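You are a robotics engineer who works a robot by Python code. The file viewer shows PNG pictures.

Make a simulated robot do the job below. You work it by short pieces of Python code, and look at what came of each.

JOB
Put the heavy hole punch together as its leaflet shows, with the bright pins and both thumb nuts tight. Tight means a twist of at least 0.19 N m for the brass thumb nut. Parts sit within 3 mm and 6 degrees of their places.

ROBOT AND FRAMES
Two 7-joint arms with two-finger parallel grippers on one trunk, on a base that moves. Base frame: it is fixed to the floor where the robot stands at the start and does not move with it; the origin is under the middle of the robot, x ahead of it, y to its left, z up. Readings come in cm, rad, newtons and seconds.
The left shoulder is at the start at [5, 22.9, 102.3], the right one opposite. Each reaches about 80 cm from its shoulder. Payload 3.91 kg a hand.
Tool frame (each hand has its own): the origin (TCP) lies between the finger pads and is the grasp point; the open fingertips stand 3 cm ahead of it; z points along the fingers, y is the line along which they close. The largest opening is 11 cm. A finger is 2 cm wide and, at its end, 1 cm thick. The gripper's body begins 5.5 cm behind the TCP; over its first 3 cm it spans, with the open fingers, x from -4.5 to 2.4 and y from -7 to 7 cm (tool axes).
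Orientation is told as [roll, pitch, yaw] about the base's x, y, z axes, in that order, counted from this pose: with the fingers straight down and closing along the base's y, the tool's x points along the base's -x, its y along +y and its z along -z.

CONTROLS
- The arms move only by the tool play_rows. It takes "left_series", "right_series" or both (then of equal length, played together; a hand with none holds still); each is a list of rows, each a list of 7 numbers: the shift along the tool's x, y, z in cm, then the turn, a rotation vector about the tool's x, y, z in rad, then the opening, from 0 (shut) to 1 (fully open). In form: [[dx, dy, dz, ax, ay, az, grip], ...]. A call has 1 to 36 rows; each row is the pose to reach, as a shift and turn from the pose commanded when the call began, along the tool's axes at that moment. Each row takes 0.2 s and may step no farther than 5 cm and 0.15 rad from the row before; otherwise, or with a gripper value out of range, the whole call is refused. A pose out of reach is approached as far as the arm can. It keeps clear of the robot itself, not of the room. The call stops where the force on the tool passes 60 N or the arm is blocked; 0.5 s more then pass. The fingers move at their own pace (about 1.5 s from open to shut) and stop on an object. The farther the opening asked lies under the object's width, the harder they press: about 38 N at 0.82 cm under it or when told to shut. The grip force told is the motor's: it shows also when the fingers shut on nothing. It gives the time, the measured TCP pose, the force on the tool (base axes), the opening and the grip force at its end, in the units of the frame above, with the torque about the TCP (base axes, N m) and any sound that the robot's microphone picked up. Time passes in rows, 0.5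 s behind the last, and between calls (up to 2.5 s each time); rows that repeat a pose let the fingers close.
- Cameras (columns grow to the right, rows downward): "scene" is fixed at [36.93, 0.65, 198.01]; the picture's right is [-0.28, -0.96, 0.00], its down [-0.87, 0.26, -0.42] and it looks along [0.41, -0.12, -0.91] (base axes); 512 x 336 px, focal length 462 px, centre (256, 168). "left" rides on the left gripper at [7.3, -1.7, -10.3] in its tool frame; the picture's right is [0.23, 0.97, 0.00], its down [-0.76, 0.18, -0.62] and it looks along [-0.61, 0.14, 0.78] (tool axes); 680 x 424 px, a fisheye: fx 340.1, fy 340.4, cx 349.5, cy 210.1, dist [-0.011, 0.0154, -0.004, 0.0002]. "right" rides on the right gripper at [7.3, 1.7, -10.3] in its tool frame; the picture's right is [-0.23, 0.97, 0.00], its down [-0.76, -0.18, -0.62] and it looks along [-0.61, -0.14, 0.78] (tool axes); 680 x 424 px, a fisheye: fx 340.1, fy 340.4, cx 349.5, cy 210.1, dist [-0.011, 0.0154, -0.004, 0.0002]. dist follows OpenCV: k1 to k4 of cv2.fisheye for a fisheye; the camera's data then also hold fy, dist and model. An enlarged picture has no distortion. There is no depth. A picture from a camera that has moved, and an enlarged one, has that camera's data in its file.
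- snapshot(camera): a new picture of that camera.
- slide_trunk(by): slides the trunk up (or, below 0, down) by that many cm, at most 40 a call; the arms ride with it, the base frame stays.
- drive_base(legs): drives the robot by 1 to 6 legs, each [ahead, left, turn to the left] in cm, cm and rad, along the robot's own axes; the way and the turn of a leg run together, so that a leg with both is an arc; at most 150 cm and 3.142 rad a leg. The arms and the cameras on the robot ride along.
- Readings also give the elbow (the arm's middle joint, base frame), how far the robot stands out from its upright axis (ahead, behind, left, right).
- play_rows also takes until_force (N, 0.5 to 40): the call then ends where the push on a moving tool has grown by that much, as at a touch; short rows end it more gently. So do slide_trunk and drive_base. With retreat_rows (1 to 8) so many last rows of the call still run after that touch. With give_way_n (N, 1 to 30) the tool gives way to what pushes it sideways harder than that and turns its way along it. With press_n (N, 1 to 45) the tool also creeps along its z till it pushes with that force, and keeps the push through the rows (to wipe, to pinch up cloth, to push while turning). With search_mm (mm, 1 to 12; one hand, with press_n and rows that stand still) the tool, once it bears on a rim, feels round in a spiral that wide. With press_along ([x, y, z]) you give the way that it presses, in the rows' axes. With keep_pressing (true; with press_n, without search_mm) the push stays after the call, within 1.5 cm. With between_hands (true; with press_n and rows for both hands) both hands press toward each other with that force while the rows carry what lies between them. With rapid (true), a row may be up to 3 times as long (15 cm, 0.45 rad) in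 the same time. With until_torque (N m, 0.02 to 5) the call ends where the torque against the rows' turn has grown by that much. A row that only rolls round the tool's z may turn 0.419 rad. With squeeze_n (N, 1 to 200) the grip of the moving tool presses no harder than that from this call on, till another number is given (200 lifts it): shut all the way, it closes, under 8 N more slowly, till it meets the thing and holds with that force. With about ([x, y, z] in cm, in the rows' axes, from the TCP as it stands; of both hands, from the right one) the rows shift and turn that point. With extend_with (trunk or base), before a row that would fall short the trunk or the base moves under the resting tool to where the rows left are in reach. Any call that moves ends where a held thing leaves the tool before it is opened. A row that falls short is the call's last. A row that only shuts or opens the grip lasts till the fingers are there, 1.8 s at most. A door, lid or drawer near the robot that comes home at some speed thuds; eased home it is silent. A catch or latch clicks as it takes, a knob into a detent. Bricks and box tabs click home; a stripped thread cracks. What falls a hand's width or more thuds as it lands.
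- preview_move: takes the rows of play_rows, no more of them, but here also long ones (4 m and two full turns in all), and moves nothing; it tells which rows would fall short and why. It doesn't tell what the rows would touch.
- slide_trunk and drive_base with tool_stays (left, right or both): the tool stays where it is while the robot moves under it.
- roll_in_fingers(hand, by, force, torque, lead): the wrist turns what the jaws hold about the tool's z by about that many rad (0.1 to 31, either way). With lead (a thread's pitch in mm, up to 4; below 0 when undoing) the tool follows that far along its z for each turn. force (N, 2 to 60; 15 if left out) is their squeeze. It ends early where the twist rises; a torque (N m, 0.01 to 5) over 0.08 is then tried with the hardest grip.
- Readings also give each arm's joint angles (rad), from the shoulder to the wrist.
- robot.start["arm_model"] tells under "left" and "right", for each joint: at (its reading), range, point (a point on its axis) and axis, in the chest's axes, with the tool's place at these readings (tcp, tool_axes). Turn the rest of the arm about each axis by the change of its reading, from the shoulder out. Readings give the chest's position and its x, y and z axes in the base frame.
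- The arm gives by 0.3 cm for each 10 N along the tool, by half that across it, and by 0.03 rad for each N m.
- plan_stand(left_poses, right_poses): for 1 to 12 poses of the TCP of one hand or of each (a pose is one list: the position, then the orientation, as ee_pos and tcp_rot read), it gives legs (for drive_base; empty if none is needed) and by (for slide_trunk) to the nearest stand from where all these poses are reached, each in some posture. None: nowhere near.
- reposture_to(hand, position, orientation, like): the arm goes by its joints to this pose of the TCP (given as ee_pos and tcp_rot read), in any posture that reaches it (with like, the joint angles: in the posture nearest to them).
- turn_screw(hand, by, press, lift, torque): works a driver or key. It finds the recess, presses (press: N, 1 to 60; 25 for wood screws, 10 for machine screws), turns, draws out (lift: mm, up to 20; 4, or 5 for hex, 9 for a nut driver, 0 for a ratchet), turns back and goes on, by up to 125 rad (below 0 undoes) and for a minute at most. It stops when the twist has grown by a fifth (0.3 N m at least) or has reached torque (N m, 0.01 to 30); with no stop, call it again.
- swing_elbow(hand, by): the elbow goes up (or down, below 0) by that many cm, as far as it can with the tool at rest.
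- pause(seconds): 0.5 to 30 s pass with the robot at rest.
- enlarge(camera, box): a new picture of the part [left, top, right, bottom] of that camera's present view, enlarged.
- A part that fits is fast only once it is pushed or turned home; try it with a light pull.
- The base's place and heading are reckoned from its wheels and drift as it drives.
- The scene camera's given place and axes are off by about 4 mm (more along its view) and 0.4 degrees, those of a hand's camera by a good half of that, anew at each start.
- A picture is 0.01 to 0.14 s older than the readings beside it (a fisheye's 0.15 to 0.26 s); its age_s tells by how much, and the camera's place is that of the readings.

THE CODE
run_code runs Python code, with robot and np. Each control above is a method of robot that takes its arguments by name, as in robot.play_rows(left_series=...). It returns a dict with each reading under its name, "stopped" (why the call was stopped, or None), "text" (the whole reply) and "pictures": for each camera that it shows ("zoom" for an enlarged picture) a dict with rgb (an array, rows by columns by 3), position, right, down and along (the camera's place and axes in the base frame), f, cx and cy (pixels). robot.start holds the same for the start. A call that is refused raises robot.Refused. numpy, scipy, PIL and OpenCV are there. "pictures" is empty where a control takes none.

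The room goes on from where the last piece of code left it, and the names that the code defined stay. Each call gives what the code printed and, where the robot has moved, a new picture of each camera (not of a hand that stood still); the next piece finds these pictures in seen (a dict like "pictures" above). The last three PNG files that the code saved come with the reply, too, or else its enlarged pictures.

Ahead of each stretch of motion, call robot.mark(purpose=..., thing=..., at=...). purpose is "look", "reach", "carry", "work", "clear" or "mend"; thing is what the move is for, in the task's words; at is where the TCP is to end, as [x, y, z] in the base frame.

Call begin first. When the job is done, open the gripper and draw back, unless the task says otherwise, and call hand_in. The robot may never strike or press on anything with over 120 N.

Request:
begin()

```text
The code runs in /workdir/runs/start0.
time_s: 0.0
left_ee_pos: [48.61, 26.03, 114.19]
left_tcp_rot: [-0.001, -0.001, 0.001]
left_ft_force: [1.0, 0.1, 1.4]
left_wrist_torque: [-0.04, -0.02, 0.02]
left_width: 11.0
left_gripper_force: 0.0
left_joint angles: [2.295, 0.607, -1.777, 1.138, -1.108, 2.011, -2.567]
left_elbow: [25.18, 39.13, 119.7]
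right_ee_pos: [40.82, -8.24, 109.7]
right_tcp_rot: [0.0, 0.0, 0.0]
right_ft_force: [-0.2, -0.1, 0.1]
right_wrist_torque: [-0.01, 0.02, 0.01]
right_width: 10.99
right_gripper_force: 0.2
right_joint angles: [2.007, 0.407, -1.293, 1.527, -1.148, 2.011, -1.868]
right_elbow: [31.25, -33.46, 115.21]
trunk travel left (down, up): [-24.3, 26.0]
robot x, y, heading: [0.05, 0.17, -0.001]
stands out: [53.4, 29.5, 45.6, 40.2]
chest position: [0.05, 0.07, 102.36]
chest axes: [[1.0, 0.0, 0.0], [0.0, 1.0, 0.0], [0.0, 0.0, 1.0]]
at 0 s; pictures: scene, right, left
```

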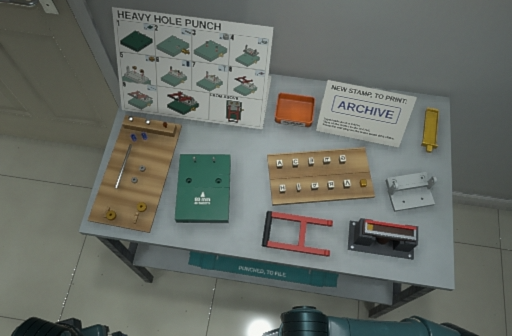

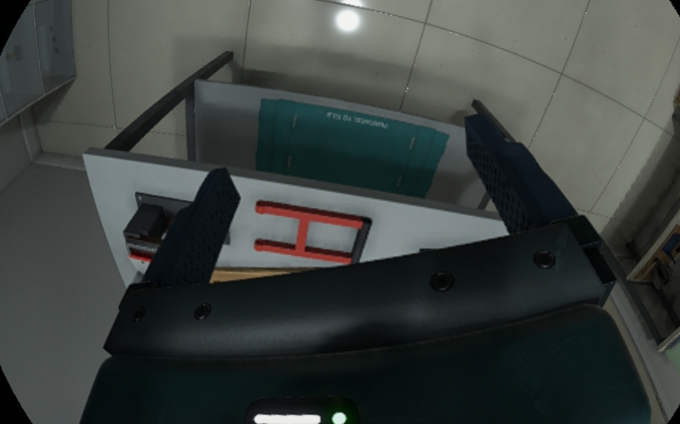

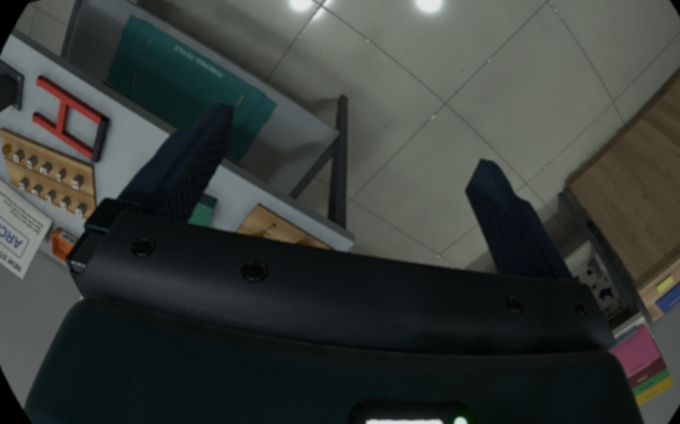

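```python
from PIL import Image
import cv2
def save(a,name,s=1):
    im=Image.fromarray(np.asarray(a).astype(np.uint8))
    if s!=1: im=im.resize((int(im.width*s),int(im.height*s)),Image.LANCZOS)
    im.save(name)
r=robot.enlarge(camera="scene",box=[105,0,285,135])
z=r['pictures']['zoom']; print(z['rgb'].shape,{k:v for k,v in z.items() if k!='rgb'})
print(r['text'])
print({k:v for k,v in robot.start['pictures']['scene'].items() if k!='rgb'})
print(robot.start['arm_model'])
print(robot.start.keys())
```

```text
(336, 512, 3) {'position': array([ 36.93,   0.65, 198.01]), 'right': array([-0.2821, -0.9594,  0.    ]), 'down': array([-0.8686,  0.2554, -0.4245]), 'along': array([ 0.4073, -0.1198, -0.9054]), 'f': 1148.8, 'cx': 407.8, 'cy': 418.1, 'age_s': 0.048}
2.49 times; it has an f, cx and cy of its own
{'position': array([ 36.93,   0.65, 198.01]), 'right': array([-0.2821, -0.9594,  0.    ]), 'down': array([-0.8686,  0.2554, -0.4245]), 'along': array([ 0.4073, -0.1198, -0.9054]), 'f': 461.6, 'cx': 256.0, 'cy': 168.0, 'age_s': 0.048}
{'left': {'at': [2.29581, 0.6079, -1.77727, 1.13795, -1.10863, 2.00992, -2.5679], 'range': [[-1.15192, 2.96706], [-0.40143, 2.56563], [-2.56563, 2.56563], [0.03491, 2.51327], [-2.86234, 2.86234], [-2.00713, 2.00713], [-3.00197, 3.00197]], 'point': [[5.0, 16.46, 0.0], [5.0, 22.9, 0.0], [10.71, 28.21, 5.06], [25.16, 39.0, 17.31], [33.11, 36.01, 22.2], [48.63, 26.01, 30.88], [48.63, 26.01, 25.38]], 'axis': [[0.0, -1.0, 0.0], [-0.6632, 0.0, 0.7485], [-0.6144, -0.5711, -0.5444], [0.5614, 0.1683, -0.8102], [-0.761, 0.4898, -0.4256], [0.5414, 0.8408, -0.0005], [-0.0001, 0.0007, 1.0]], 'slides': [False, False, False, False, False, False, False], 'tcp': [48.64, 26.0, 11.88], 'tool_axes': [[-1.0, -0.0016, 0.0], [-0.0016, 1.0, -0.0007], [0.0001, -0.0007, -1.0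]]}, 'right': {'at': [2.00783, 0.40596, -1.29346, 1.52769, -1.1486, 2.00992, -1.8668], 'range': [[-1.15192, 2.96706], [-0.40143, 2.56563], [-2.56563, 2.56563], [0.03491, 2.51327], [-2.86234, 2.86234], [-2.00713, 2.00713], [-3.00197, 3.00197]], 'point': [[5.0, -16.46, 0.0], [5.0, -22.9, 0.0], [12.74, -26.57, 3.62], [31.26, -33.38, 12.87], [35.44, -25.93, 17.7], [40.82, -8.27, 26.37], [40.82, -8.27, 20.87]], 'axis': [[0.0, -1.0, 0.0], [0.4233, 0.0, -0.906], [0.8323, -0.395, 0.3889], [-0.5051, -0.2515, 0.8256], [0.264, 0.8657, 0.4252], [-0.9565, 0.2917, 0.0], [0.0, 0.0001, -1.0]], 'slides': [False, False, False, False, False, False, False], 'tcp': [40.82, -8.27, 7.37], 'tool_axes': [[-1.0, 0.0, 0.0], [0.0, 1.0, 0.0001], [0.0, 0.0001, -1.0]]}}
dict_keys(['stopped', 'text', 'time_s', 'left_ee_pos', 'left_tcp_rot', 'left_ft_force', 'left_wrist_torque', 'left_width', 'left_gripper_force', 'left_joint angles', 'left_elbow', 'right_ee_pos', 'right_tcp_rot', 'right_ft_force', 'right_wrist_torque', 'right_width', 'right_gripper_force', 'right_joint angles', 'right_elbow', 'trunk travel left (down, up)', 'robot x, y, heading', 'stands out', 'chest position', 'chest axes', 'pictures', 'arm_model'])
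at 0 s; pictures: 002_zoom.png
```

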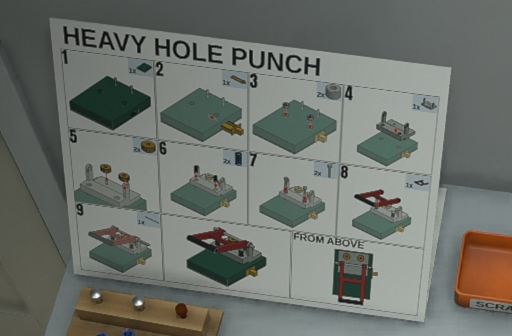

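```python
def zoom(cam,box,name=None,s=1):
    r=robot.enlarge(camera=cam,box=[float(b) for b in box]); z=r['pictures']['zoom']
    if name: save(z['rgb'],name,s)
    return z
def zc(cam,c,w,name=None,s=1):
    W,H=(512,336) if cam=='scene' else (680,424)
    h=w*H/W
    return zoom(cam,[c[0]-w/2,c[1]-h/2,c[0]+w/2,c[1]+h/2],name,s)
a=zoom('scene',[115,14,195,66],'a.png',2.5)
b=zoom('scene',[190,22,270,74],'b.png',2.5)
c=zoom('scene',[115,50,195,102],'c.png',2.5)
```

```text
at 0 s; pictures: a.png, b.png, c.png
```

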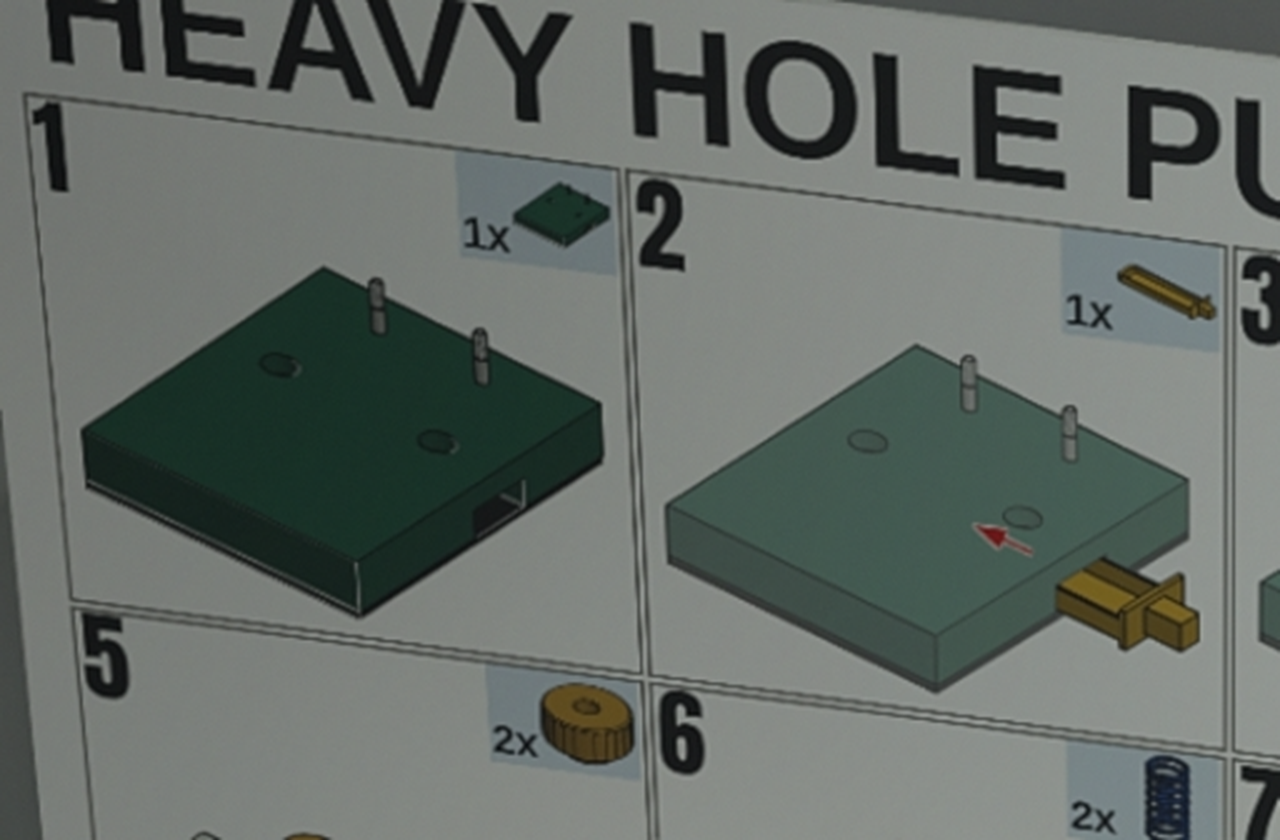

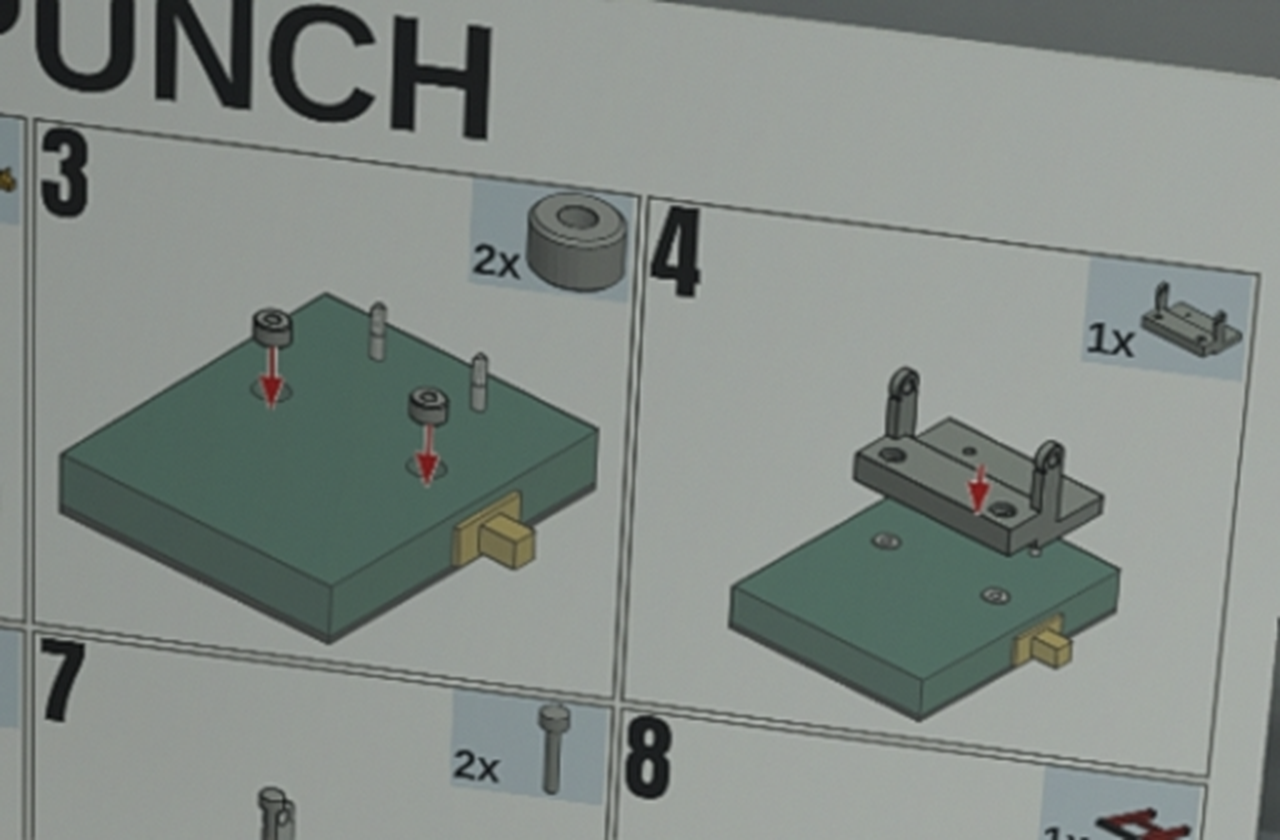

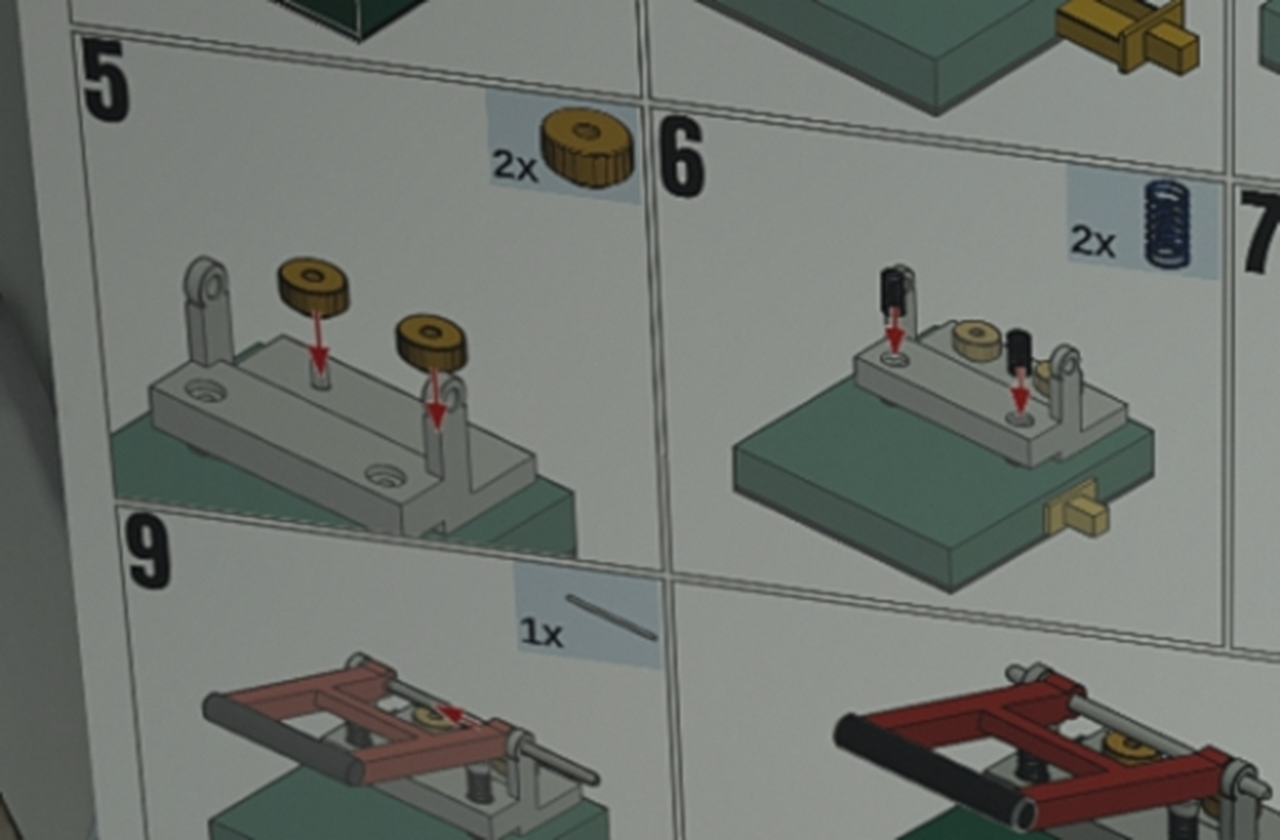

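```python
a=zoom('scene',[190,55,270,107],'a.png',2.5)
b=zoom('scene',[120,78,200,130],'b.png',2.5)
c=zoom('scene',[190,82,270,134],'c.png',2.5)
```

```text
at 0 s; pictures: a.png, b.png, c.png
```

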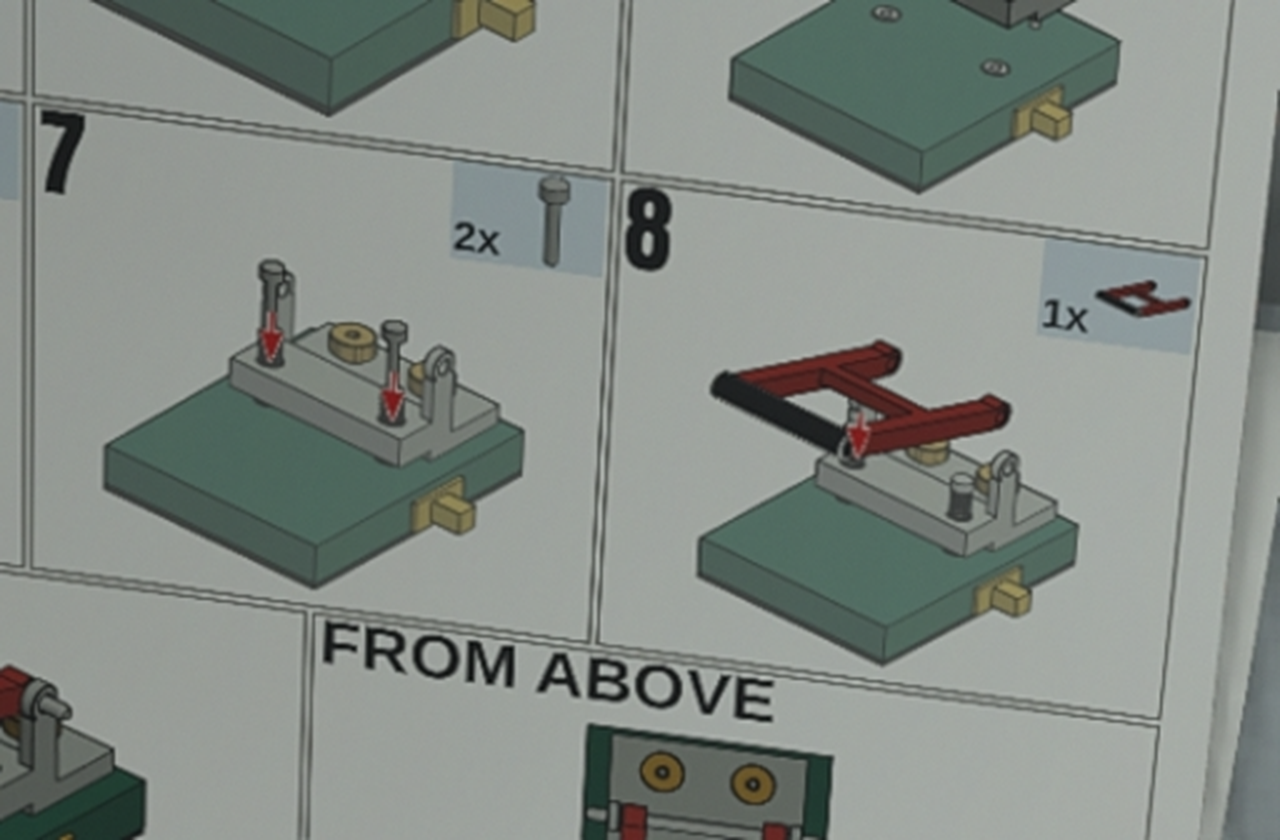

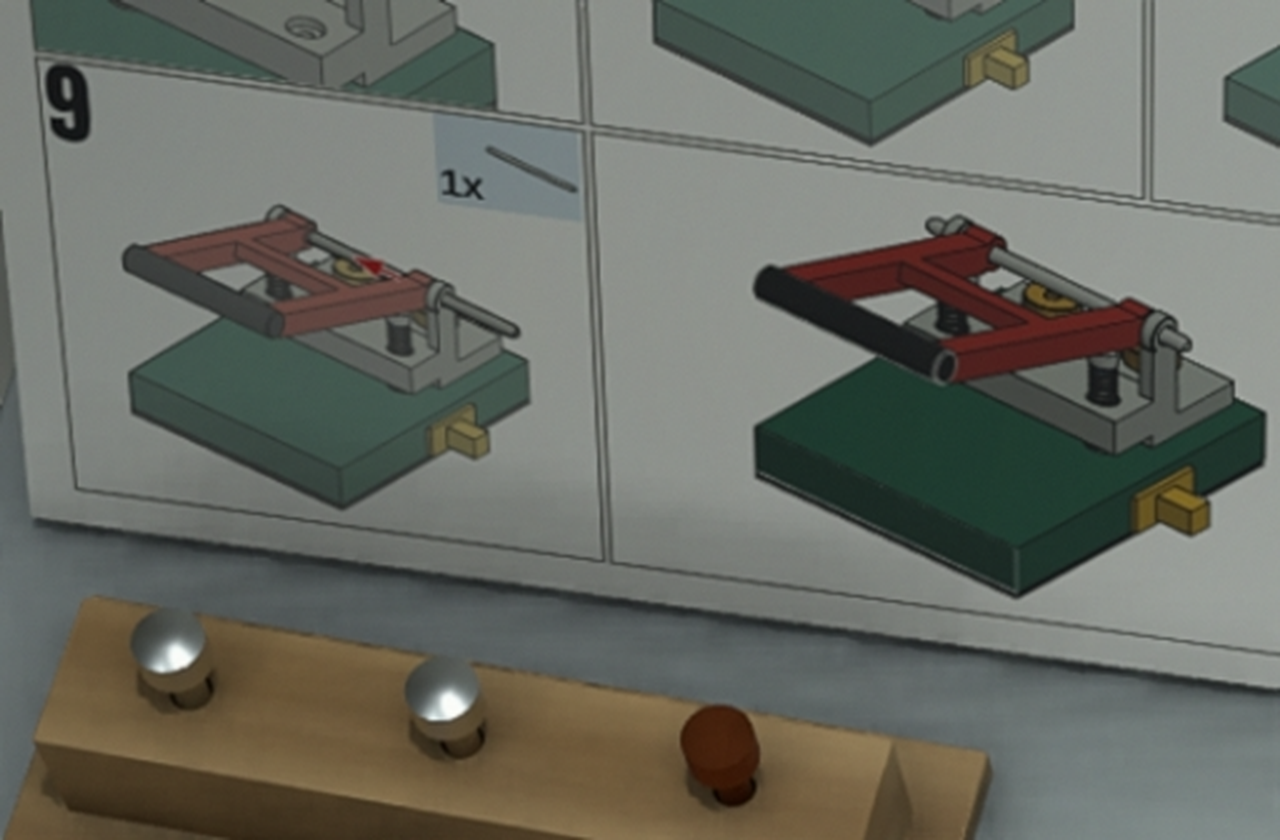

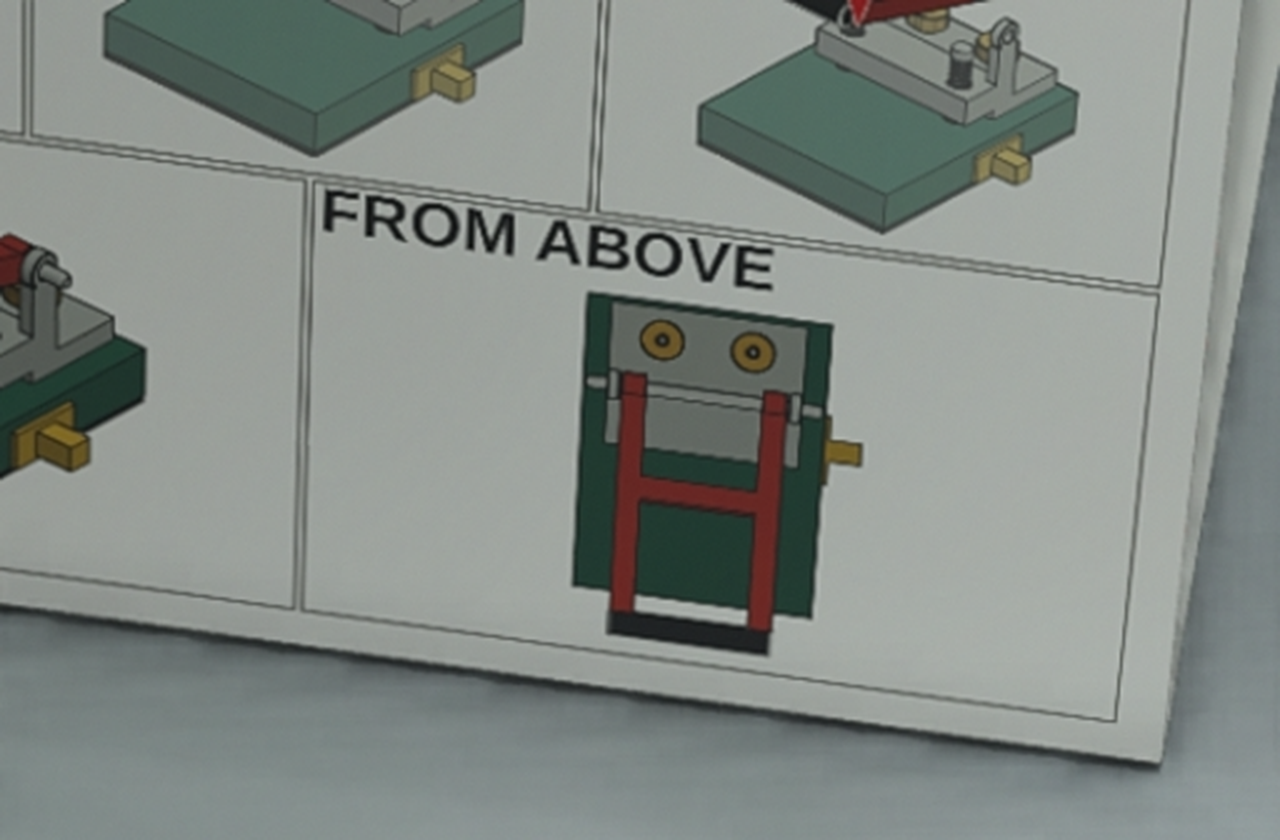

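```python
Z={}
Z['tray1']=zoom('scene',[105,110,190,166],'a.png',2.5)
Z['tray2']=zoom('scene',[95,145,180,201],'b.png',2.5)
Z['tray3']=zoom('scene',[80,185,165,241],'c.png',2.5)
```

```text
at 0 s; pictures: a.png, b.png, c.png
```

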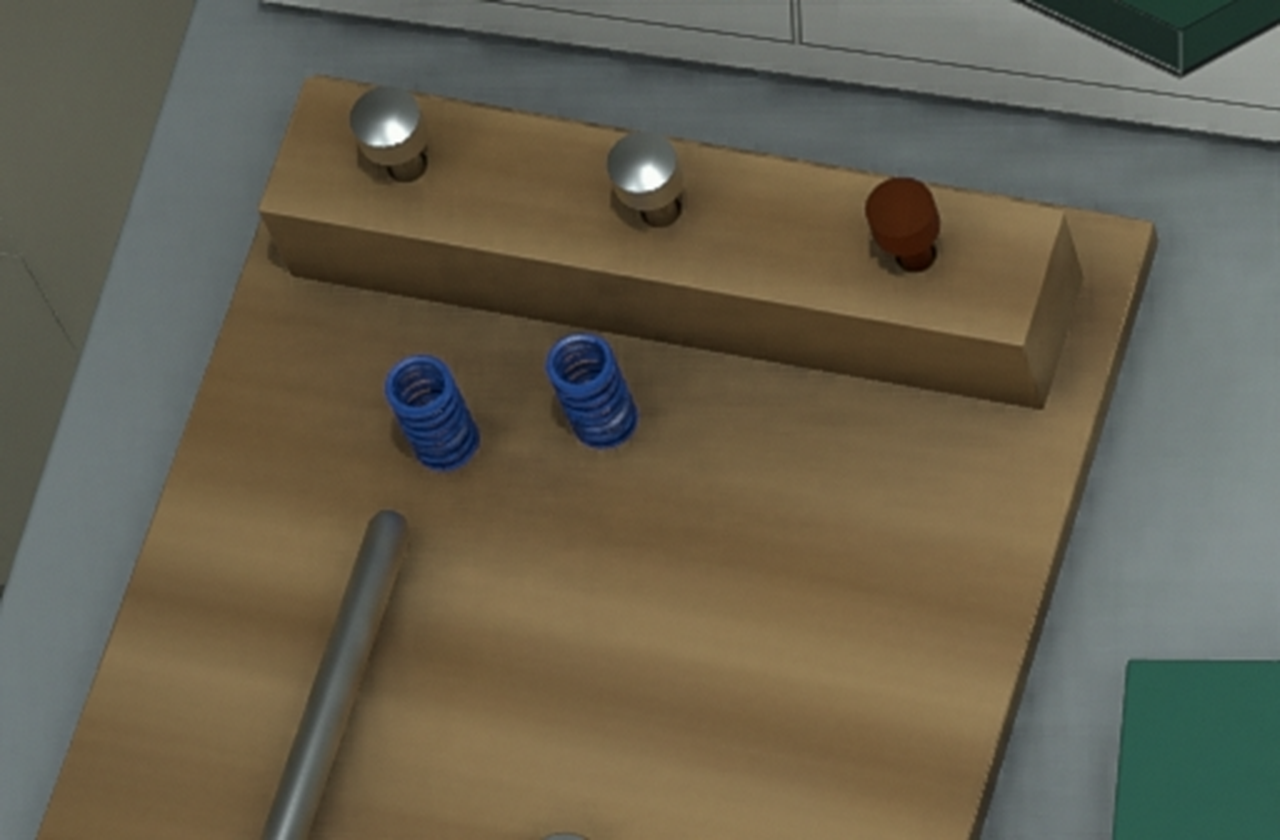

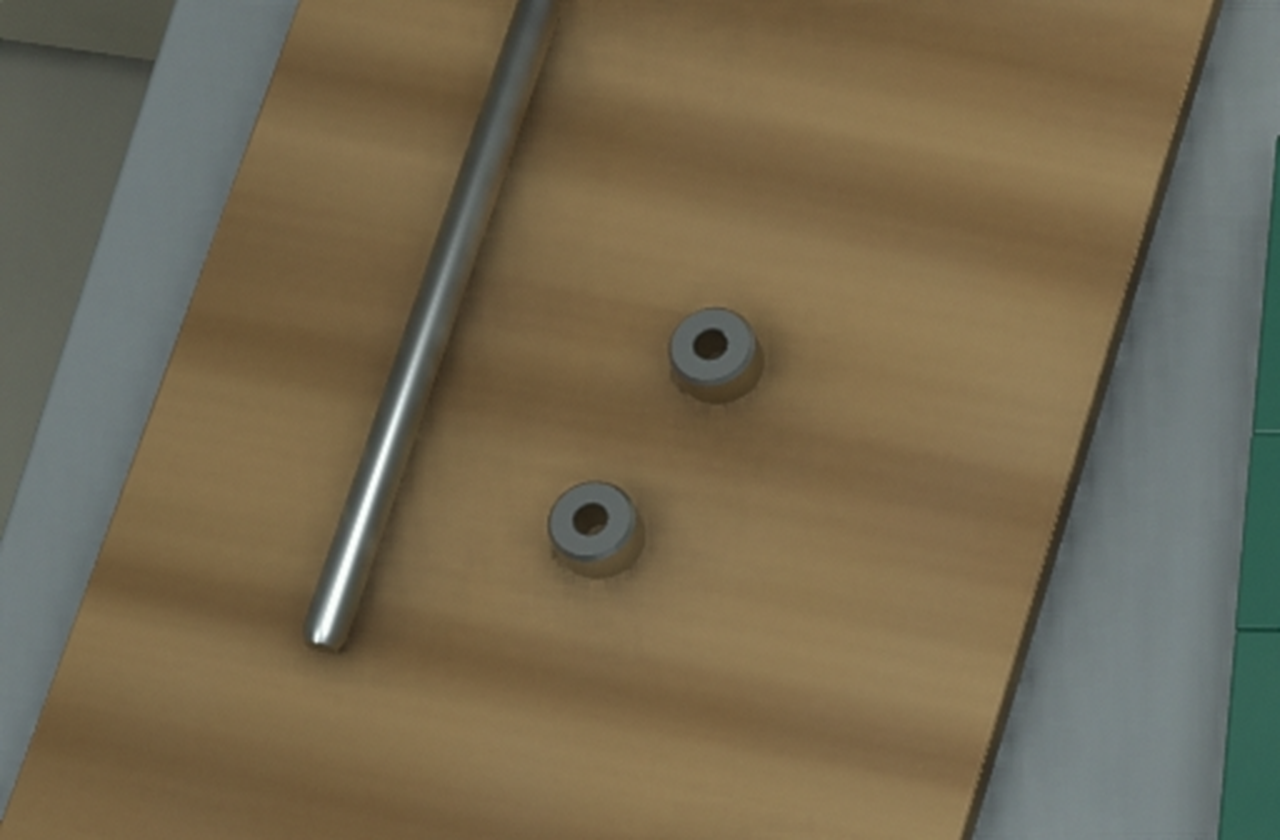

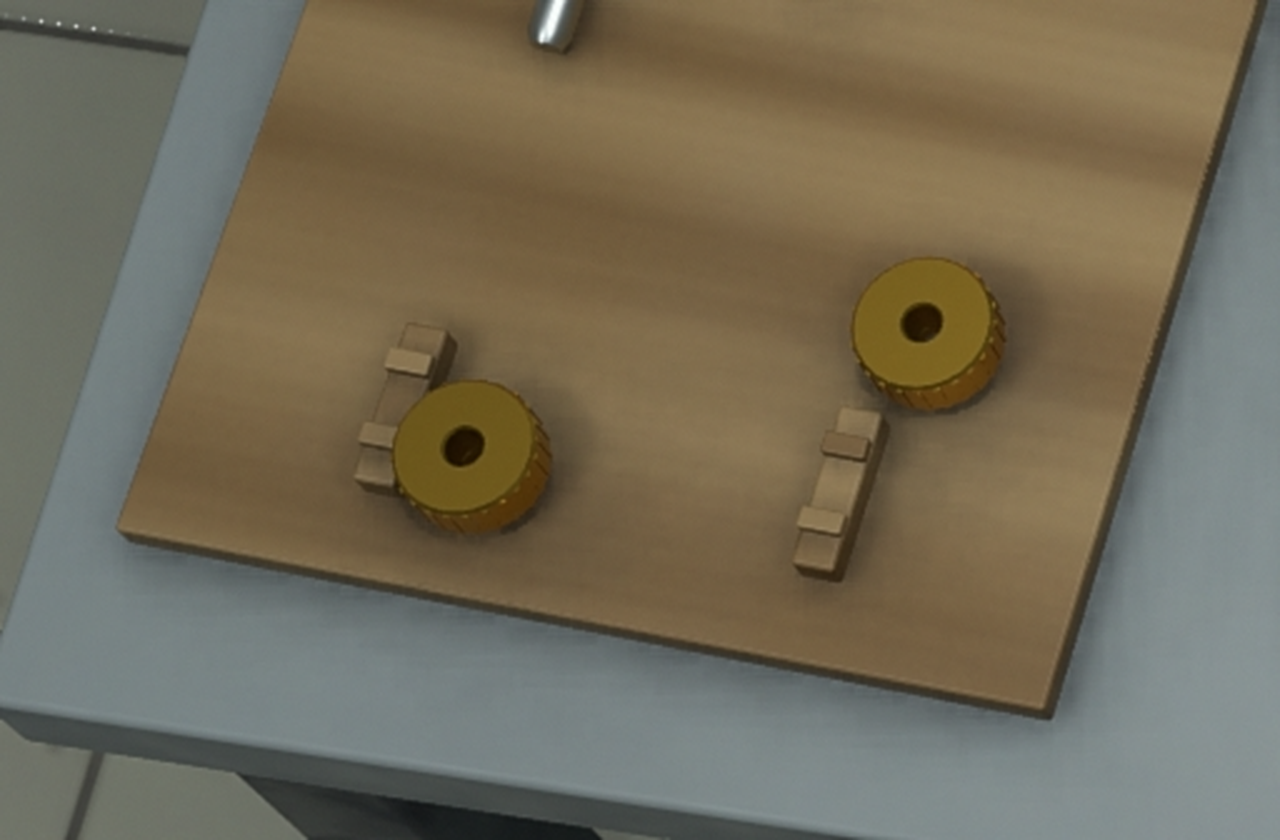

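```python
Z['base']=zoom('scene',[145,148,265,227],'a.png',2.5)
Z['head']=zoom('scene',[370,163,455,219],'b.png',2.5)
Z['drawer']=zoom('scene',[388,102,473,158],'c.png',2.5)
```

```text
at 0 s; pictures: a.png, b.png, c.png
```

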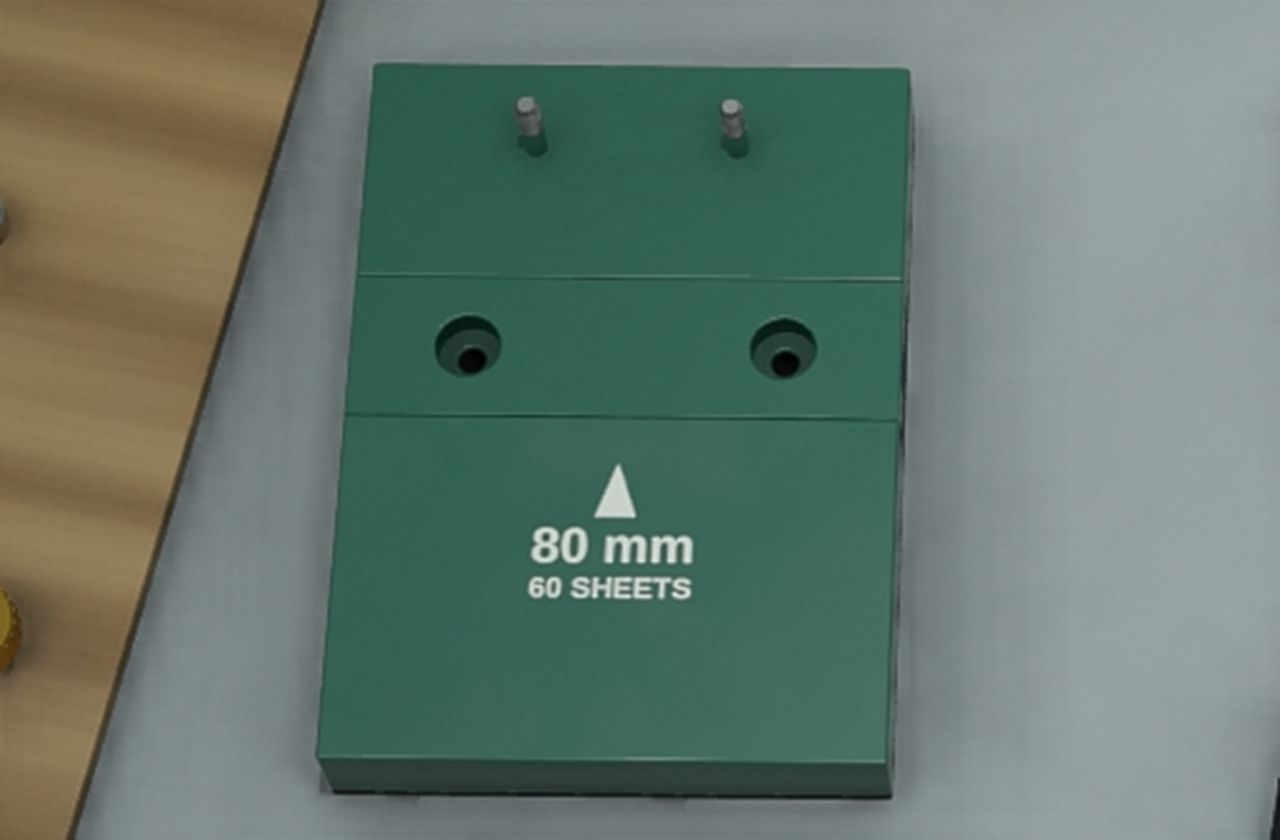

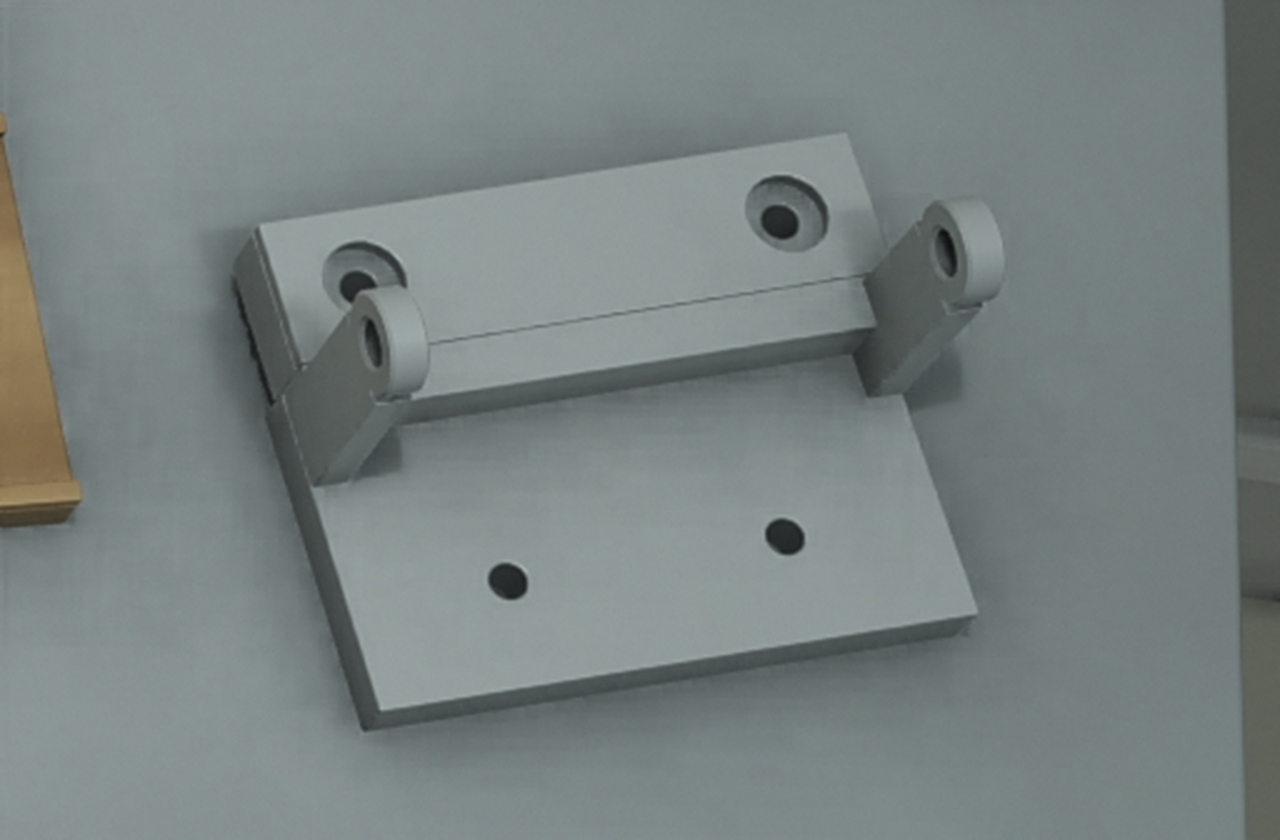

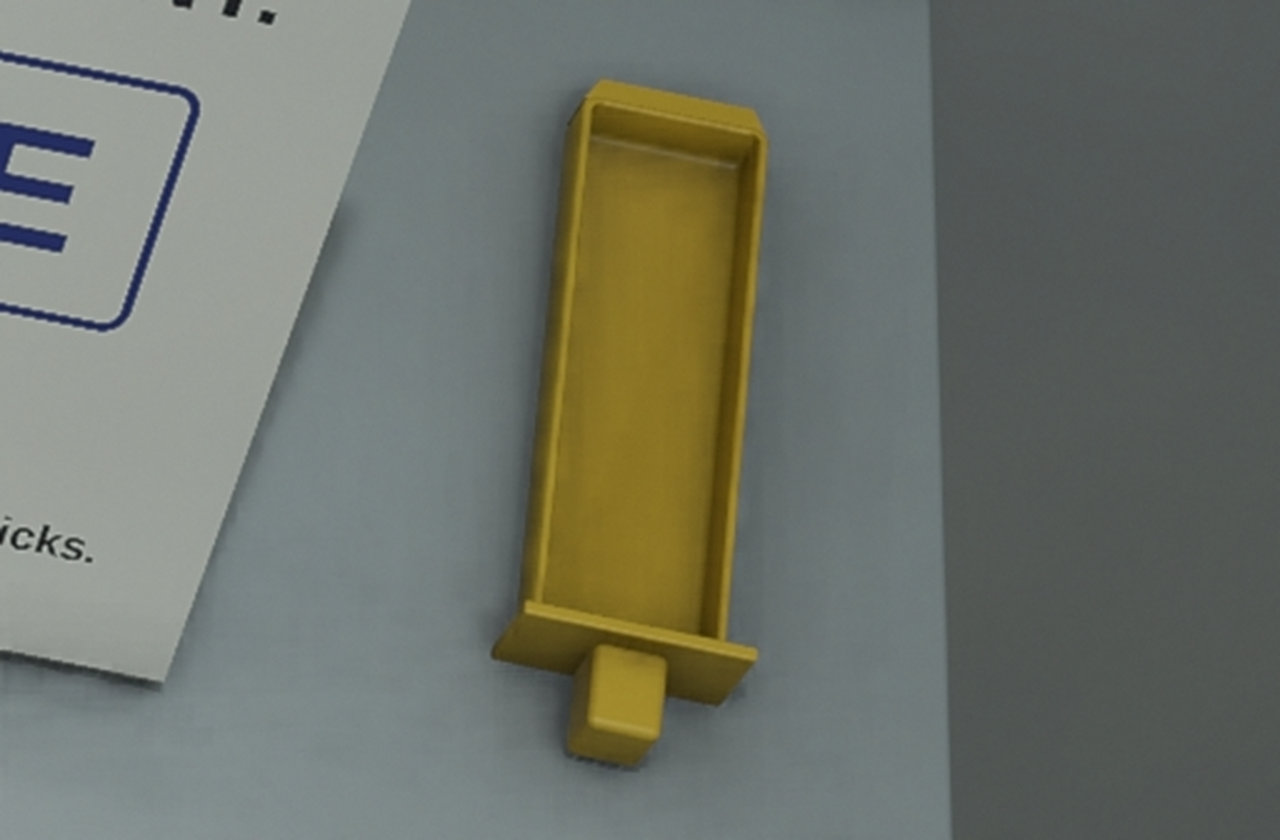

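```python
Z['lever']=zoom('scene',[255,205,340,261],'a.png',2.5)
Z['table']=zoom('scene',[70,50,470,312],'b.png',2.5)
Z['mid']=zoom('scene',[220,130,400,248],'c.png',2.5)
```

```text
at 0 s; pictures: a.png, b.png, c.png
```

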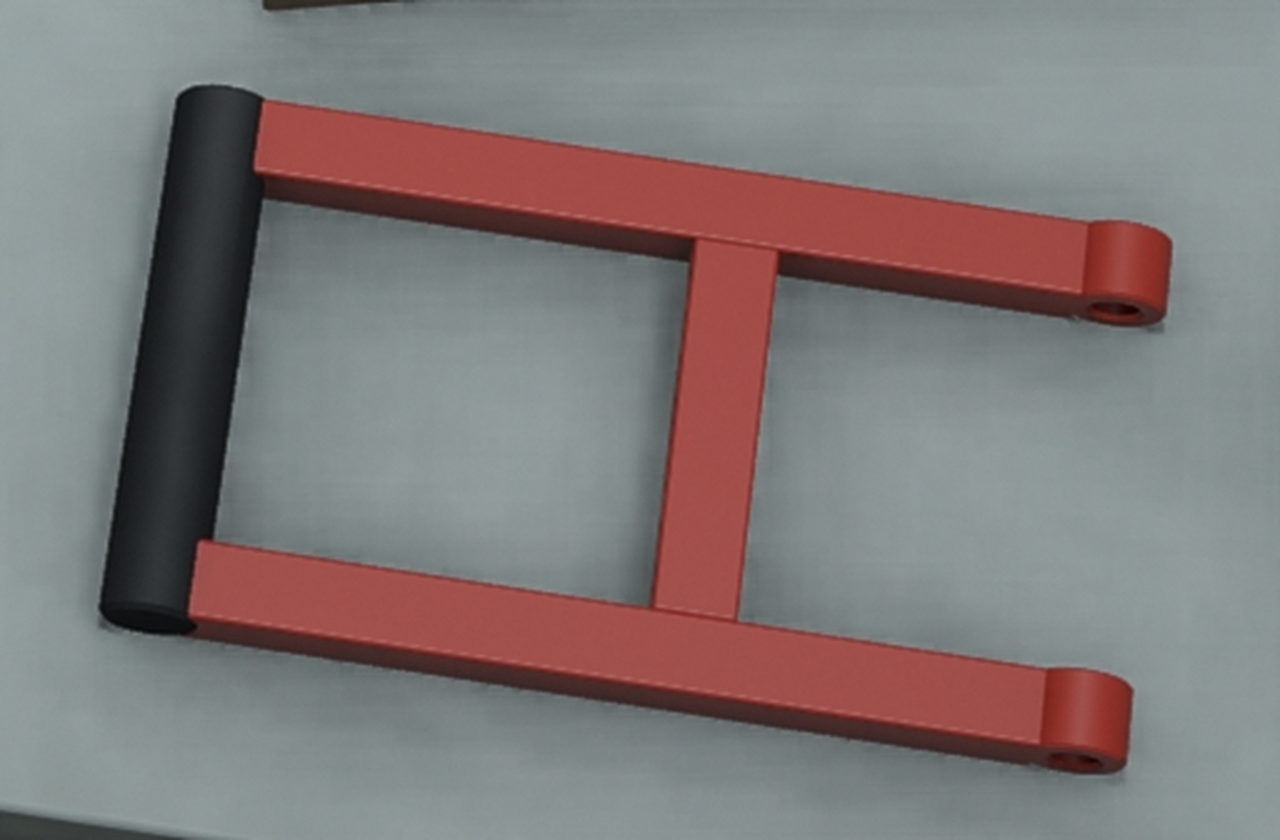

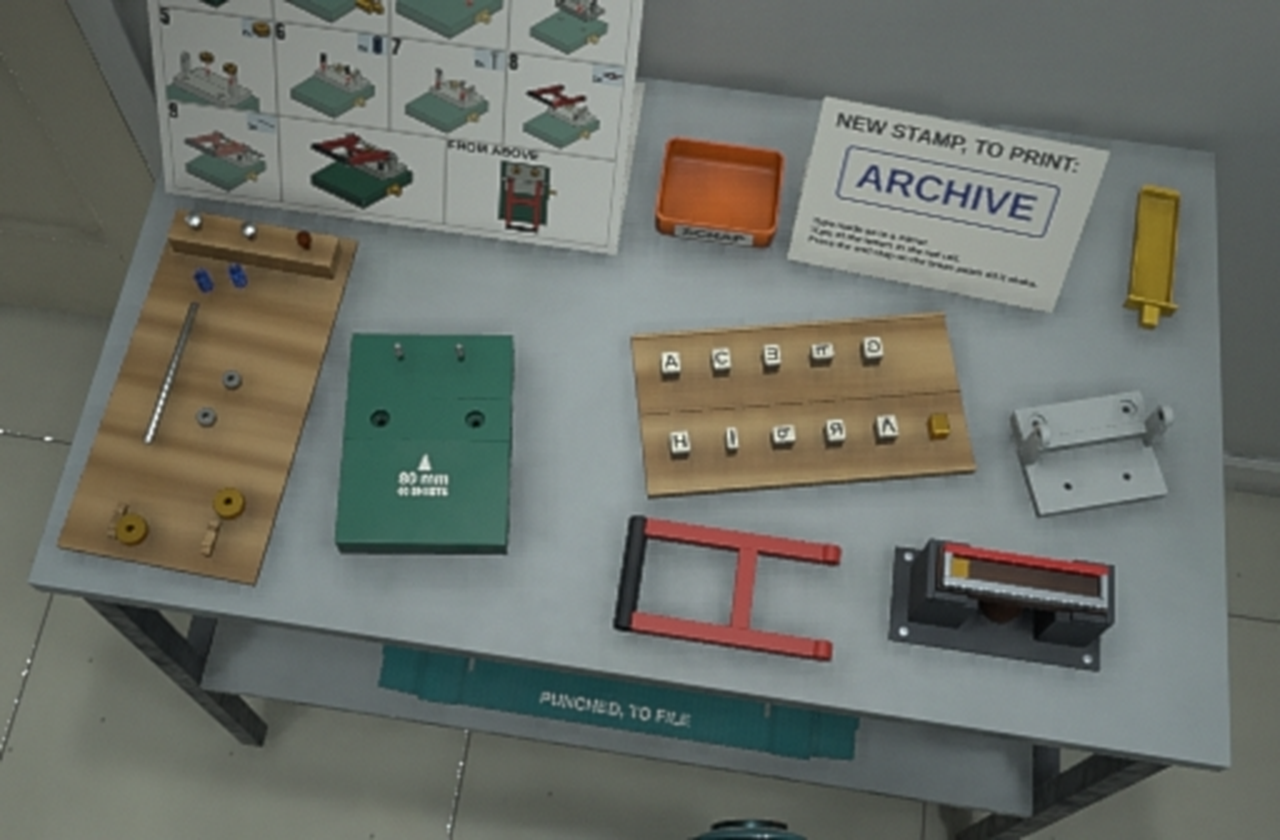

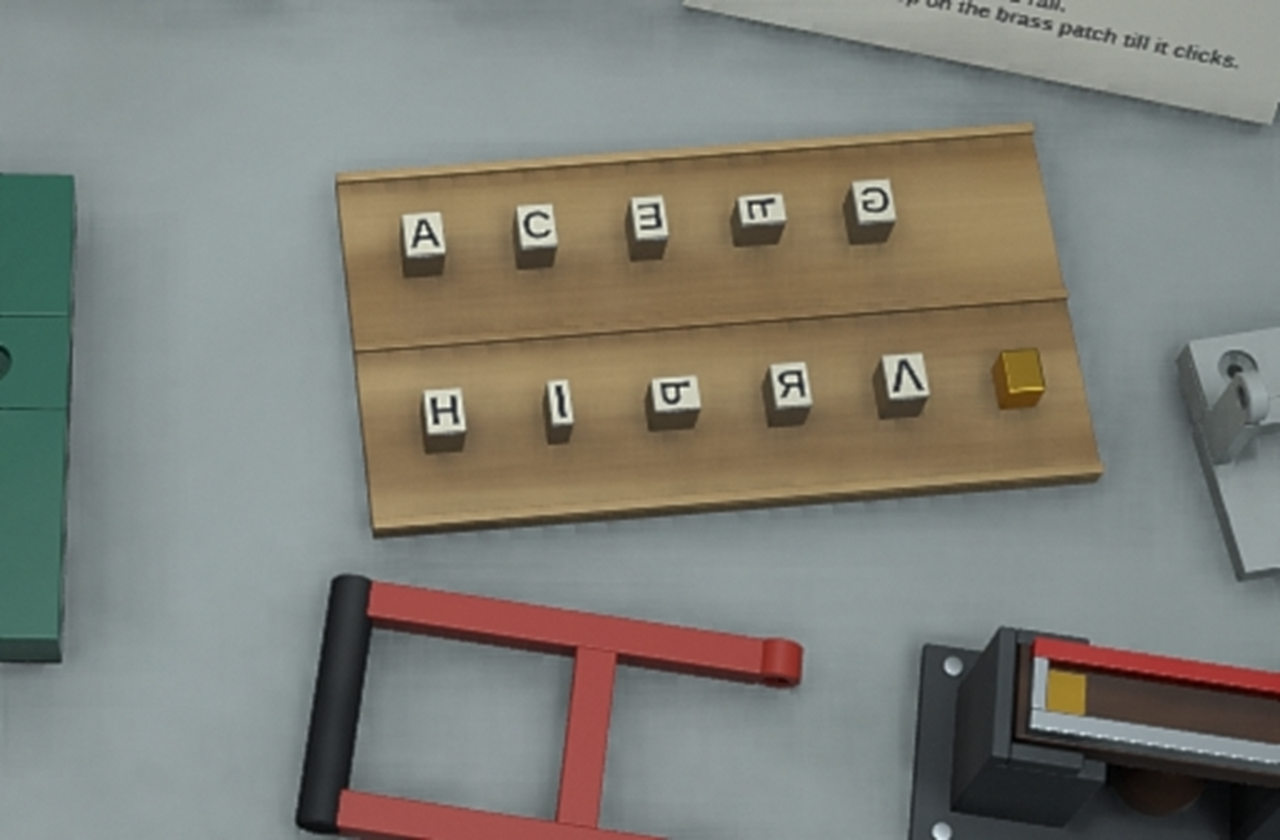

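```python
from scipy.spatial.transform import Rotation as Rot, Slerp
from scipy.optimize import least_squares
np.set_printoptions(precision=3,suppress=True,linewidth=160)
def ray(c,u,v,s=1):
    # pixel (edge coordinates of the shown picture, scale s)
    u=u/s; v=v/s
    if c.get('model') or c.get('dist') is not None:
        K=np.array([[c['f'],0,c['cx']],[0,c.get('fy',c['f']),c['cy']],[0,0,1.]])
        p=cv2.fisheye.undistortPoints(np.array([[[u,v]]],float),K,np.array(c['dist'],float))[0,0]
        x,y=p
    else:
        x=(u-c['cx'])/c['f']; y=(v-c['cy'])/c['f']
    d=np.array(c['right'])*x+np.array(c['down'])*y+np.array(c['along'])
    return np.array(c['position'],float), d/np.linalg.norm(d)
def hit(c,u,v,z,s=1):
    o,d=ray(c,u,v,s); return o+d*(z-o[2])/d[2]
def tri(*rays):
    A=np.zeros((3,3));b=np.zeros(3)
    for o,d in rays:
        M=np.eye(3)-np.outer(d,d);A+=M;b+=M@o
    p=np.linalg.solve(A,b)
    return p,np.array([np.linalg.norm(np.cross(p-o,d)) for o,d in rays])
def proj(c,P,s=1):
    P=np.atleast_2d(np.array(P,float))-np.array(c['position'])
    X=np.stack([P@np.array(c['right']),P@np.array(c['down']),P@np.array(c['along'])],1)
    if c.get('dist') is not None:
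        r=np.hypot(X[:,0],X[:,1]); th=np.arctan2(r,X[:,2]); k=c['dist']
        td=th*(1+k[0]*th**2+k[1]*th**4+k[2]*th**6+k[3]*th**8)
        return np.stack([c['cx']+c['f']*td*X[:,0]/r,c['cy']+c.get('fy',c['f'])*td*X[:,1]/r],1)*s
    return np.stack([c['cx']+c['f']*X[:,0]/X[:,2],c['cy']+c['f']*X[:,1]/X[:,2]],1)*s
S0=robot.start['pictures']
print({k:v for k,v in S0['right'].items() if k!='rgb'})
for z in [70,74,78,82]:
    a=hit(Z['base'],468,346,z,2.5);b=hit(Z['base'],784,349,z,2.5);print(z,a,b,np.linalg.norm(a-b))
Z['r0']=zoom('right',[235,180,395,280],'a.png',2)
Z['l0']=zoom('left',[0,60,180,172],'b.png',2)
Z['r0b']=zoom('right',[60,120,260,245],'c.png',2)
```

```text
{'position': array([ 33.39,  -6.46, 119.93]), 'right': array([0.227, 0.974, 0.001]), 'down': array([ 0.762, -0.179,  0.622]), 'along': array([ 0.606, -0.141, -0.783]), 'f': 340.1, 'cx': 349.5, 'cy': 210.1, 'fy': 340.4, 'dist': array([-0.011,  0.015, -0.004,  0.   ]), 'model': 'fisheye', 'age_s': 0.213}
70 [96.231  4.385 70.   ] [93.606 -4.216 70.   ] 8.992425762507521
74 [94.378  4.268 74.   ] [91.835 -4.063 74.   ] 8.711434409878587
78 [92.525  4.152 78.   ] [90.064 -3.911 78.   ] 8.430443057249645
82 [90.672  4.035 82.   ] [88.293 -3.759 82.   ] 8.149451704620711
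at 0 s; pictures: a.png, b.png, c.png
```

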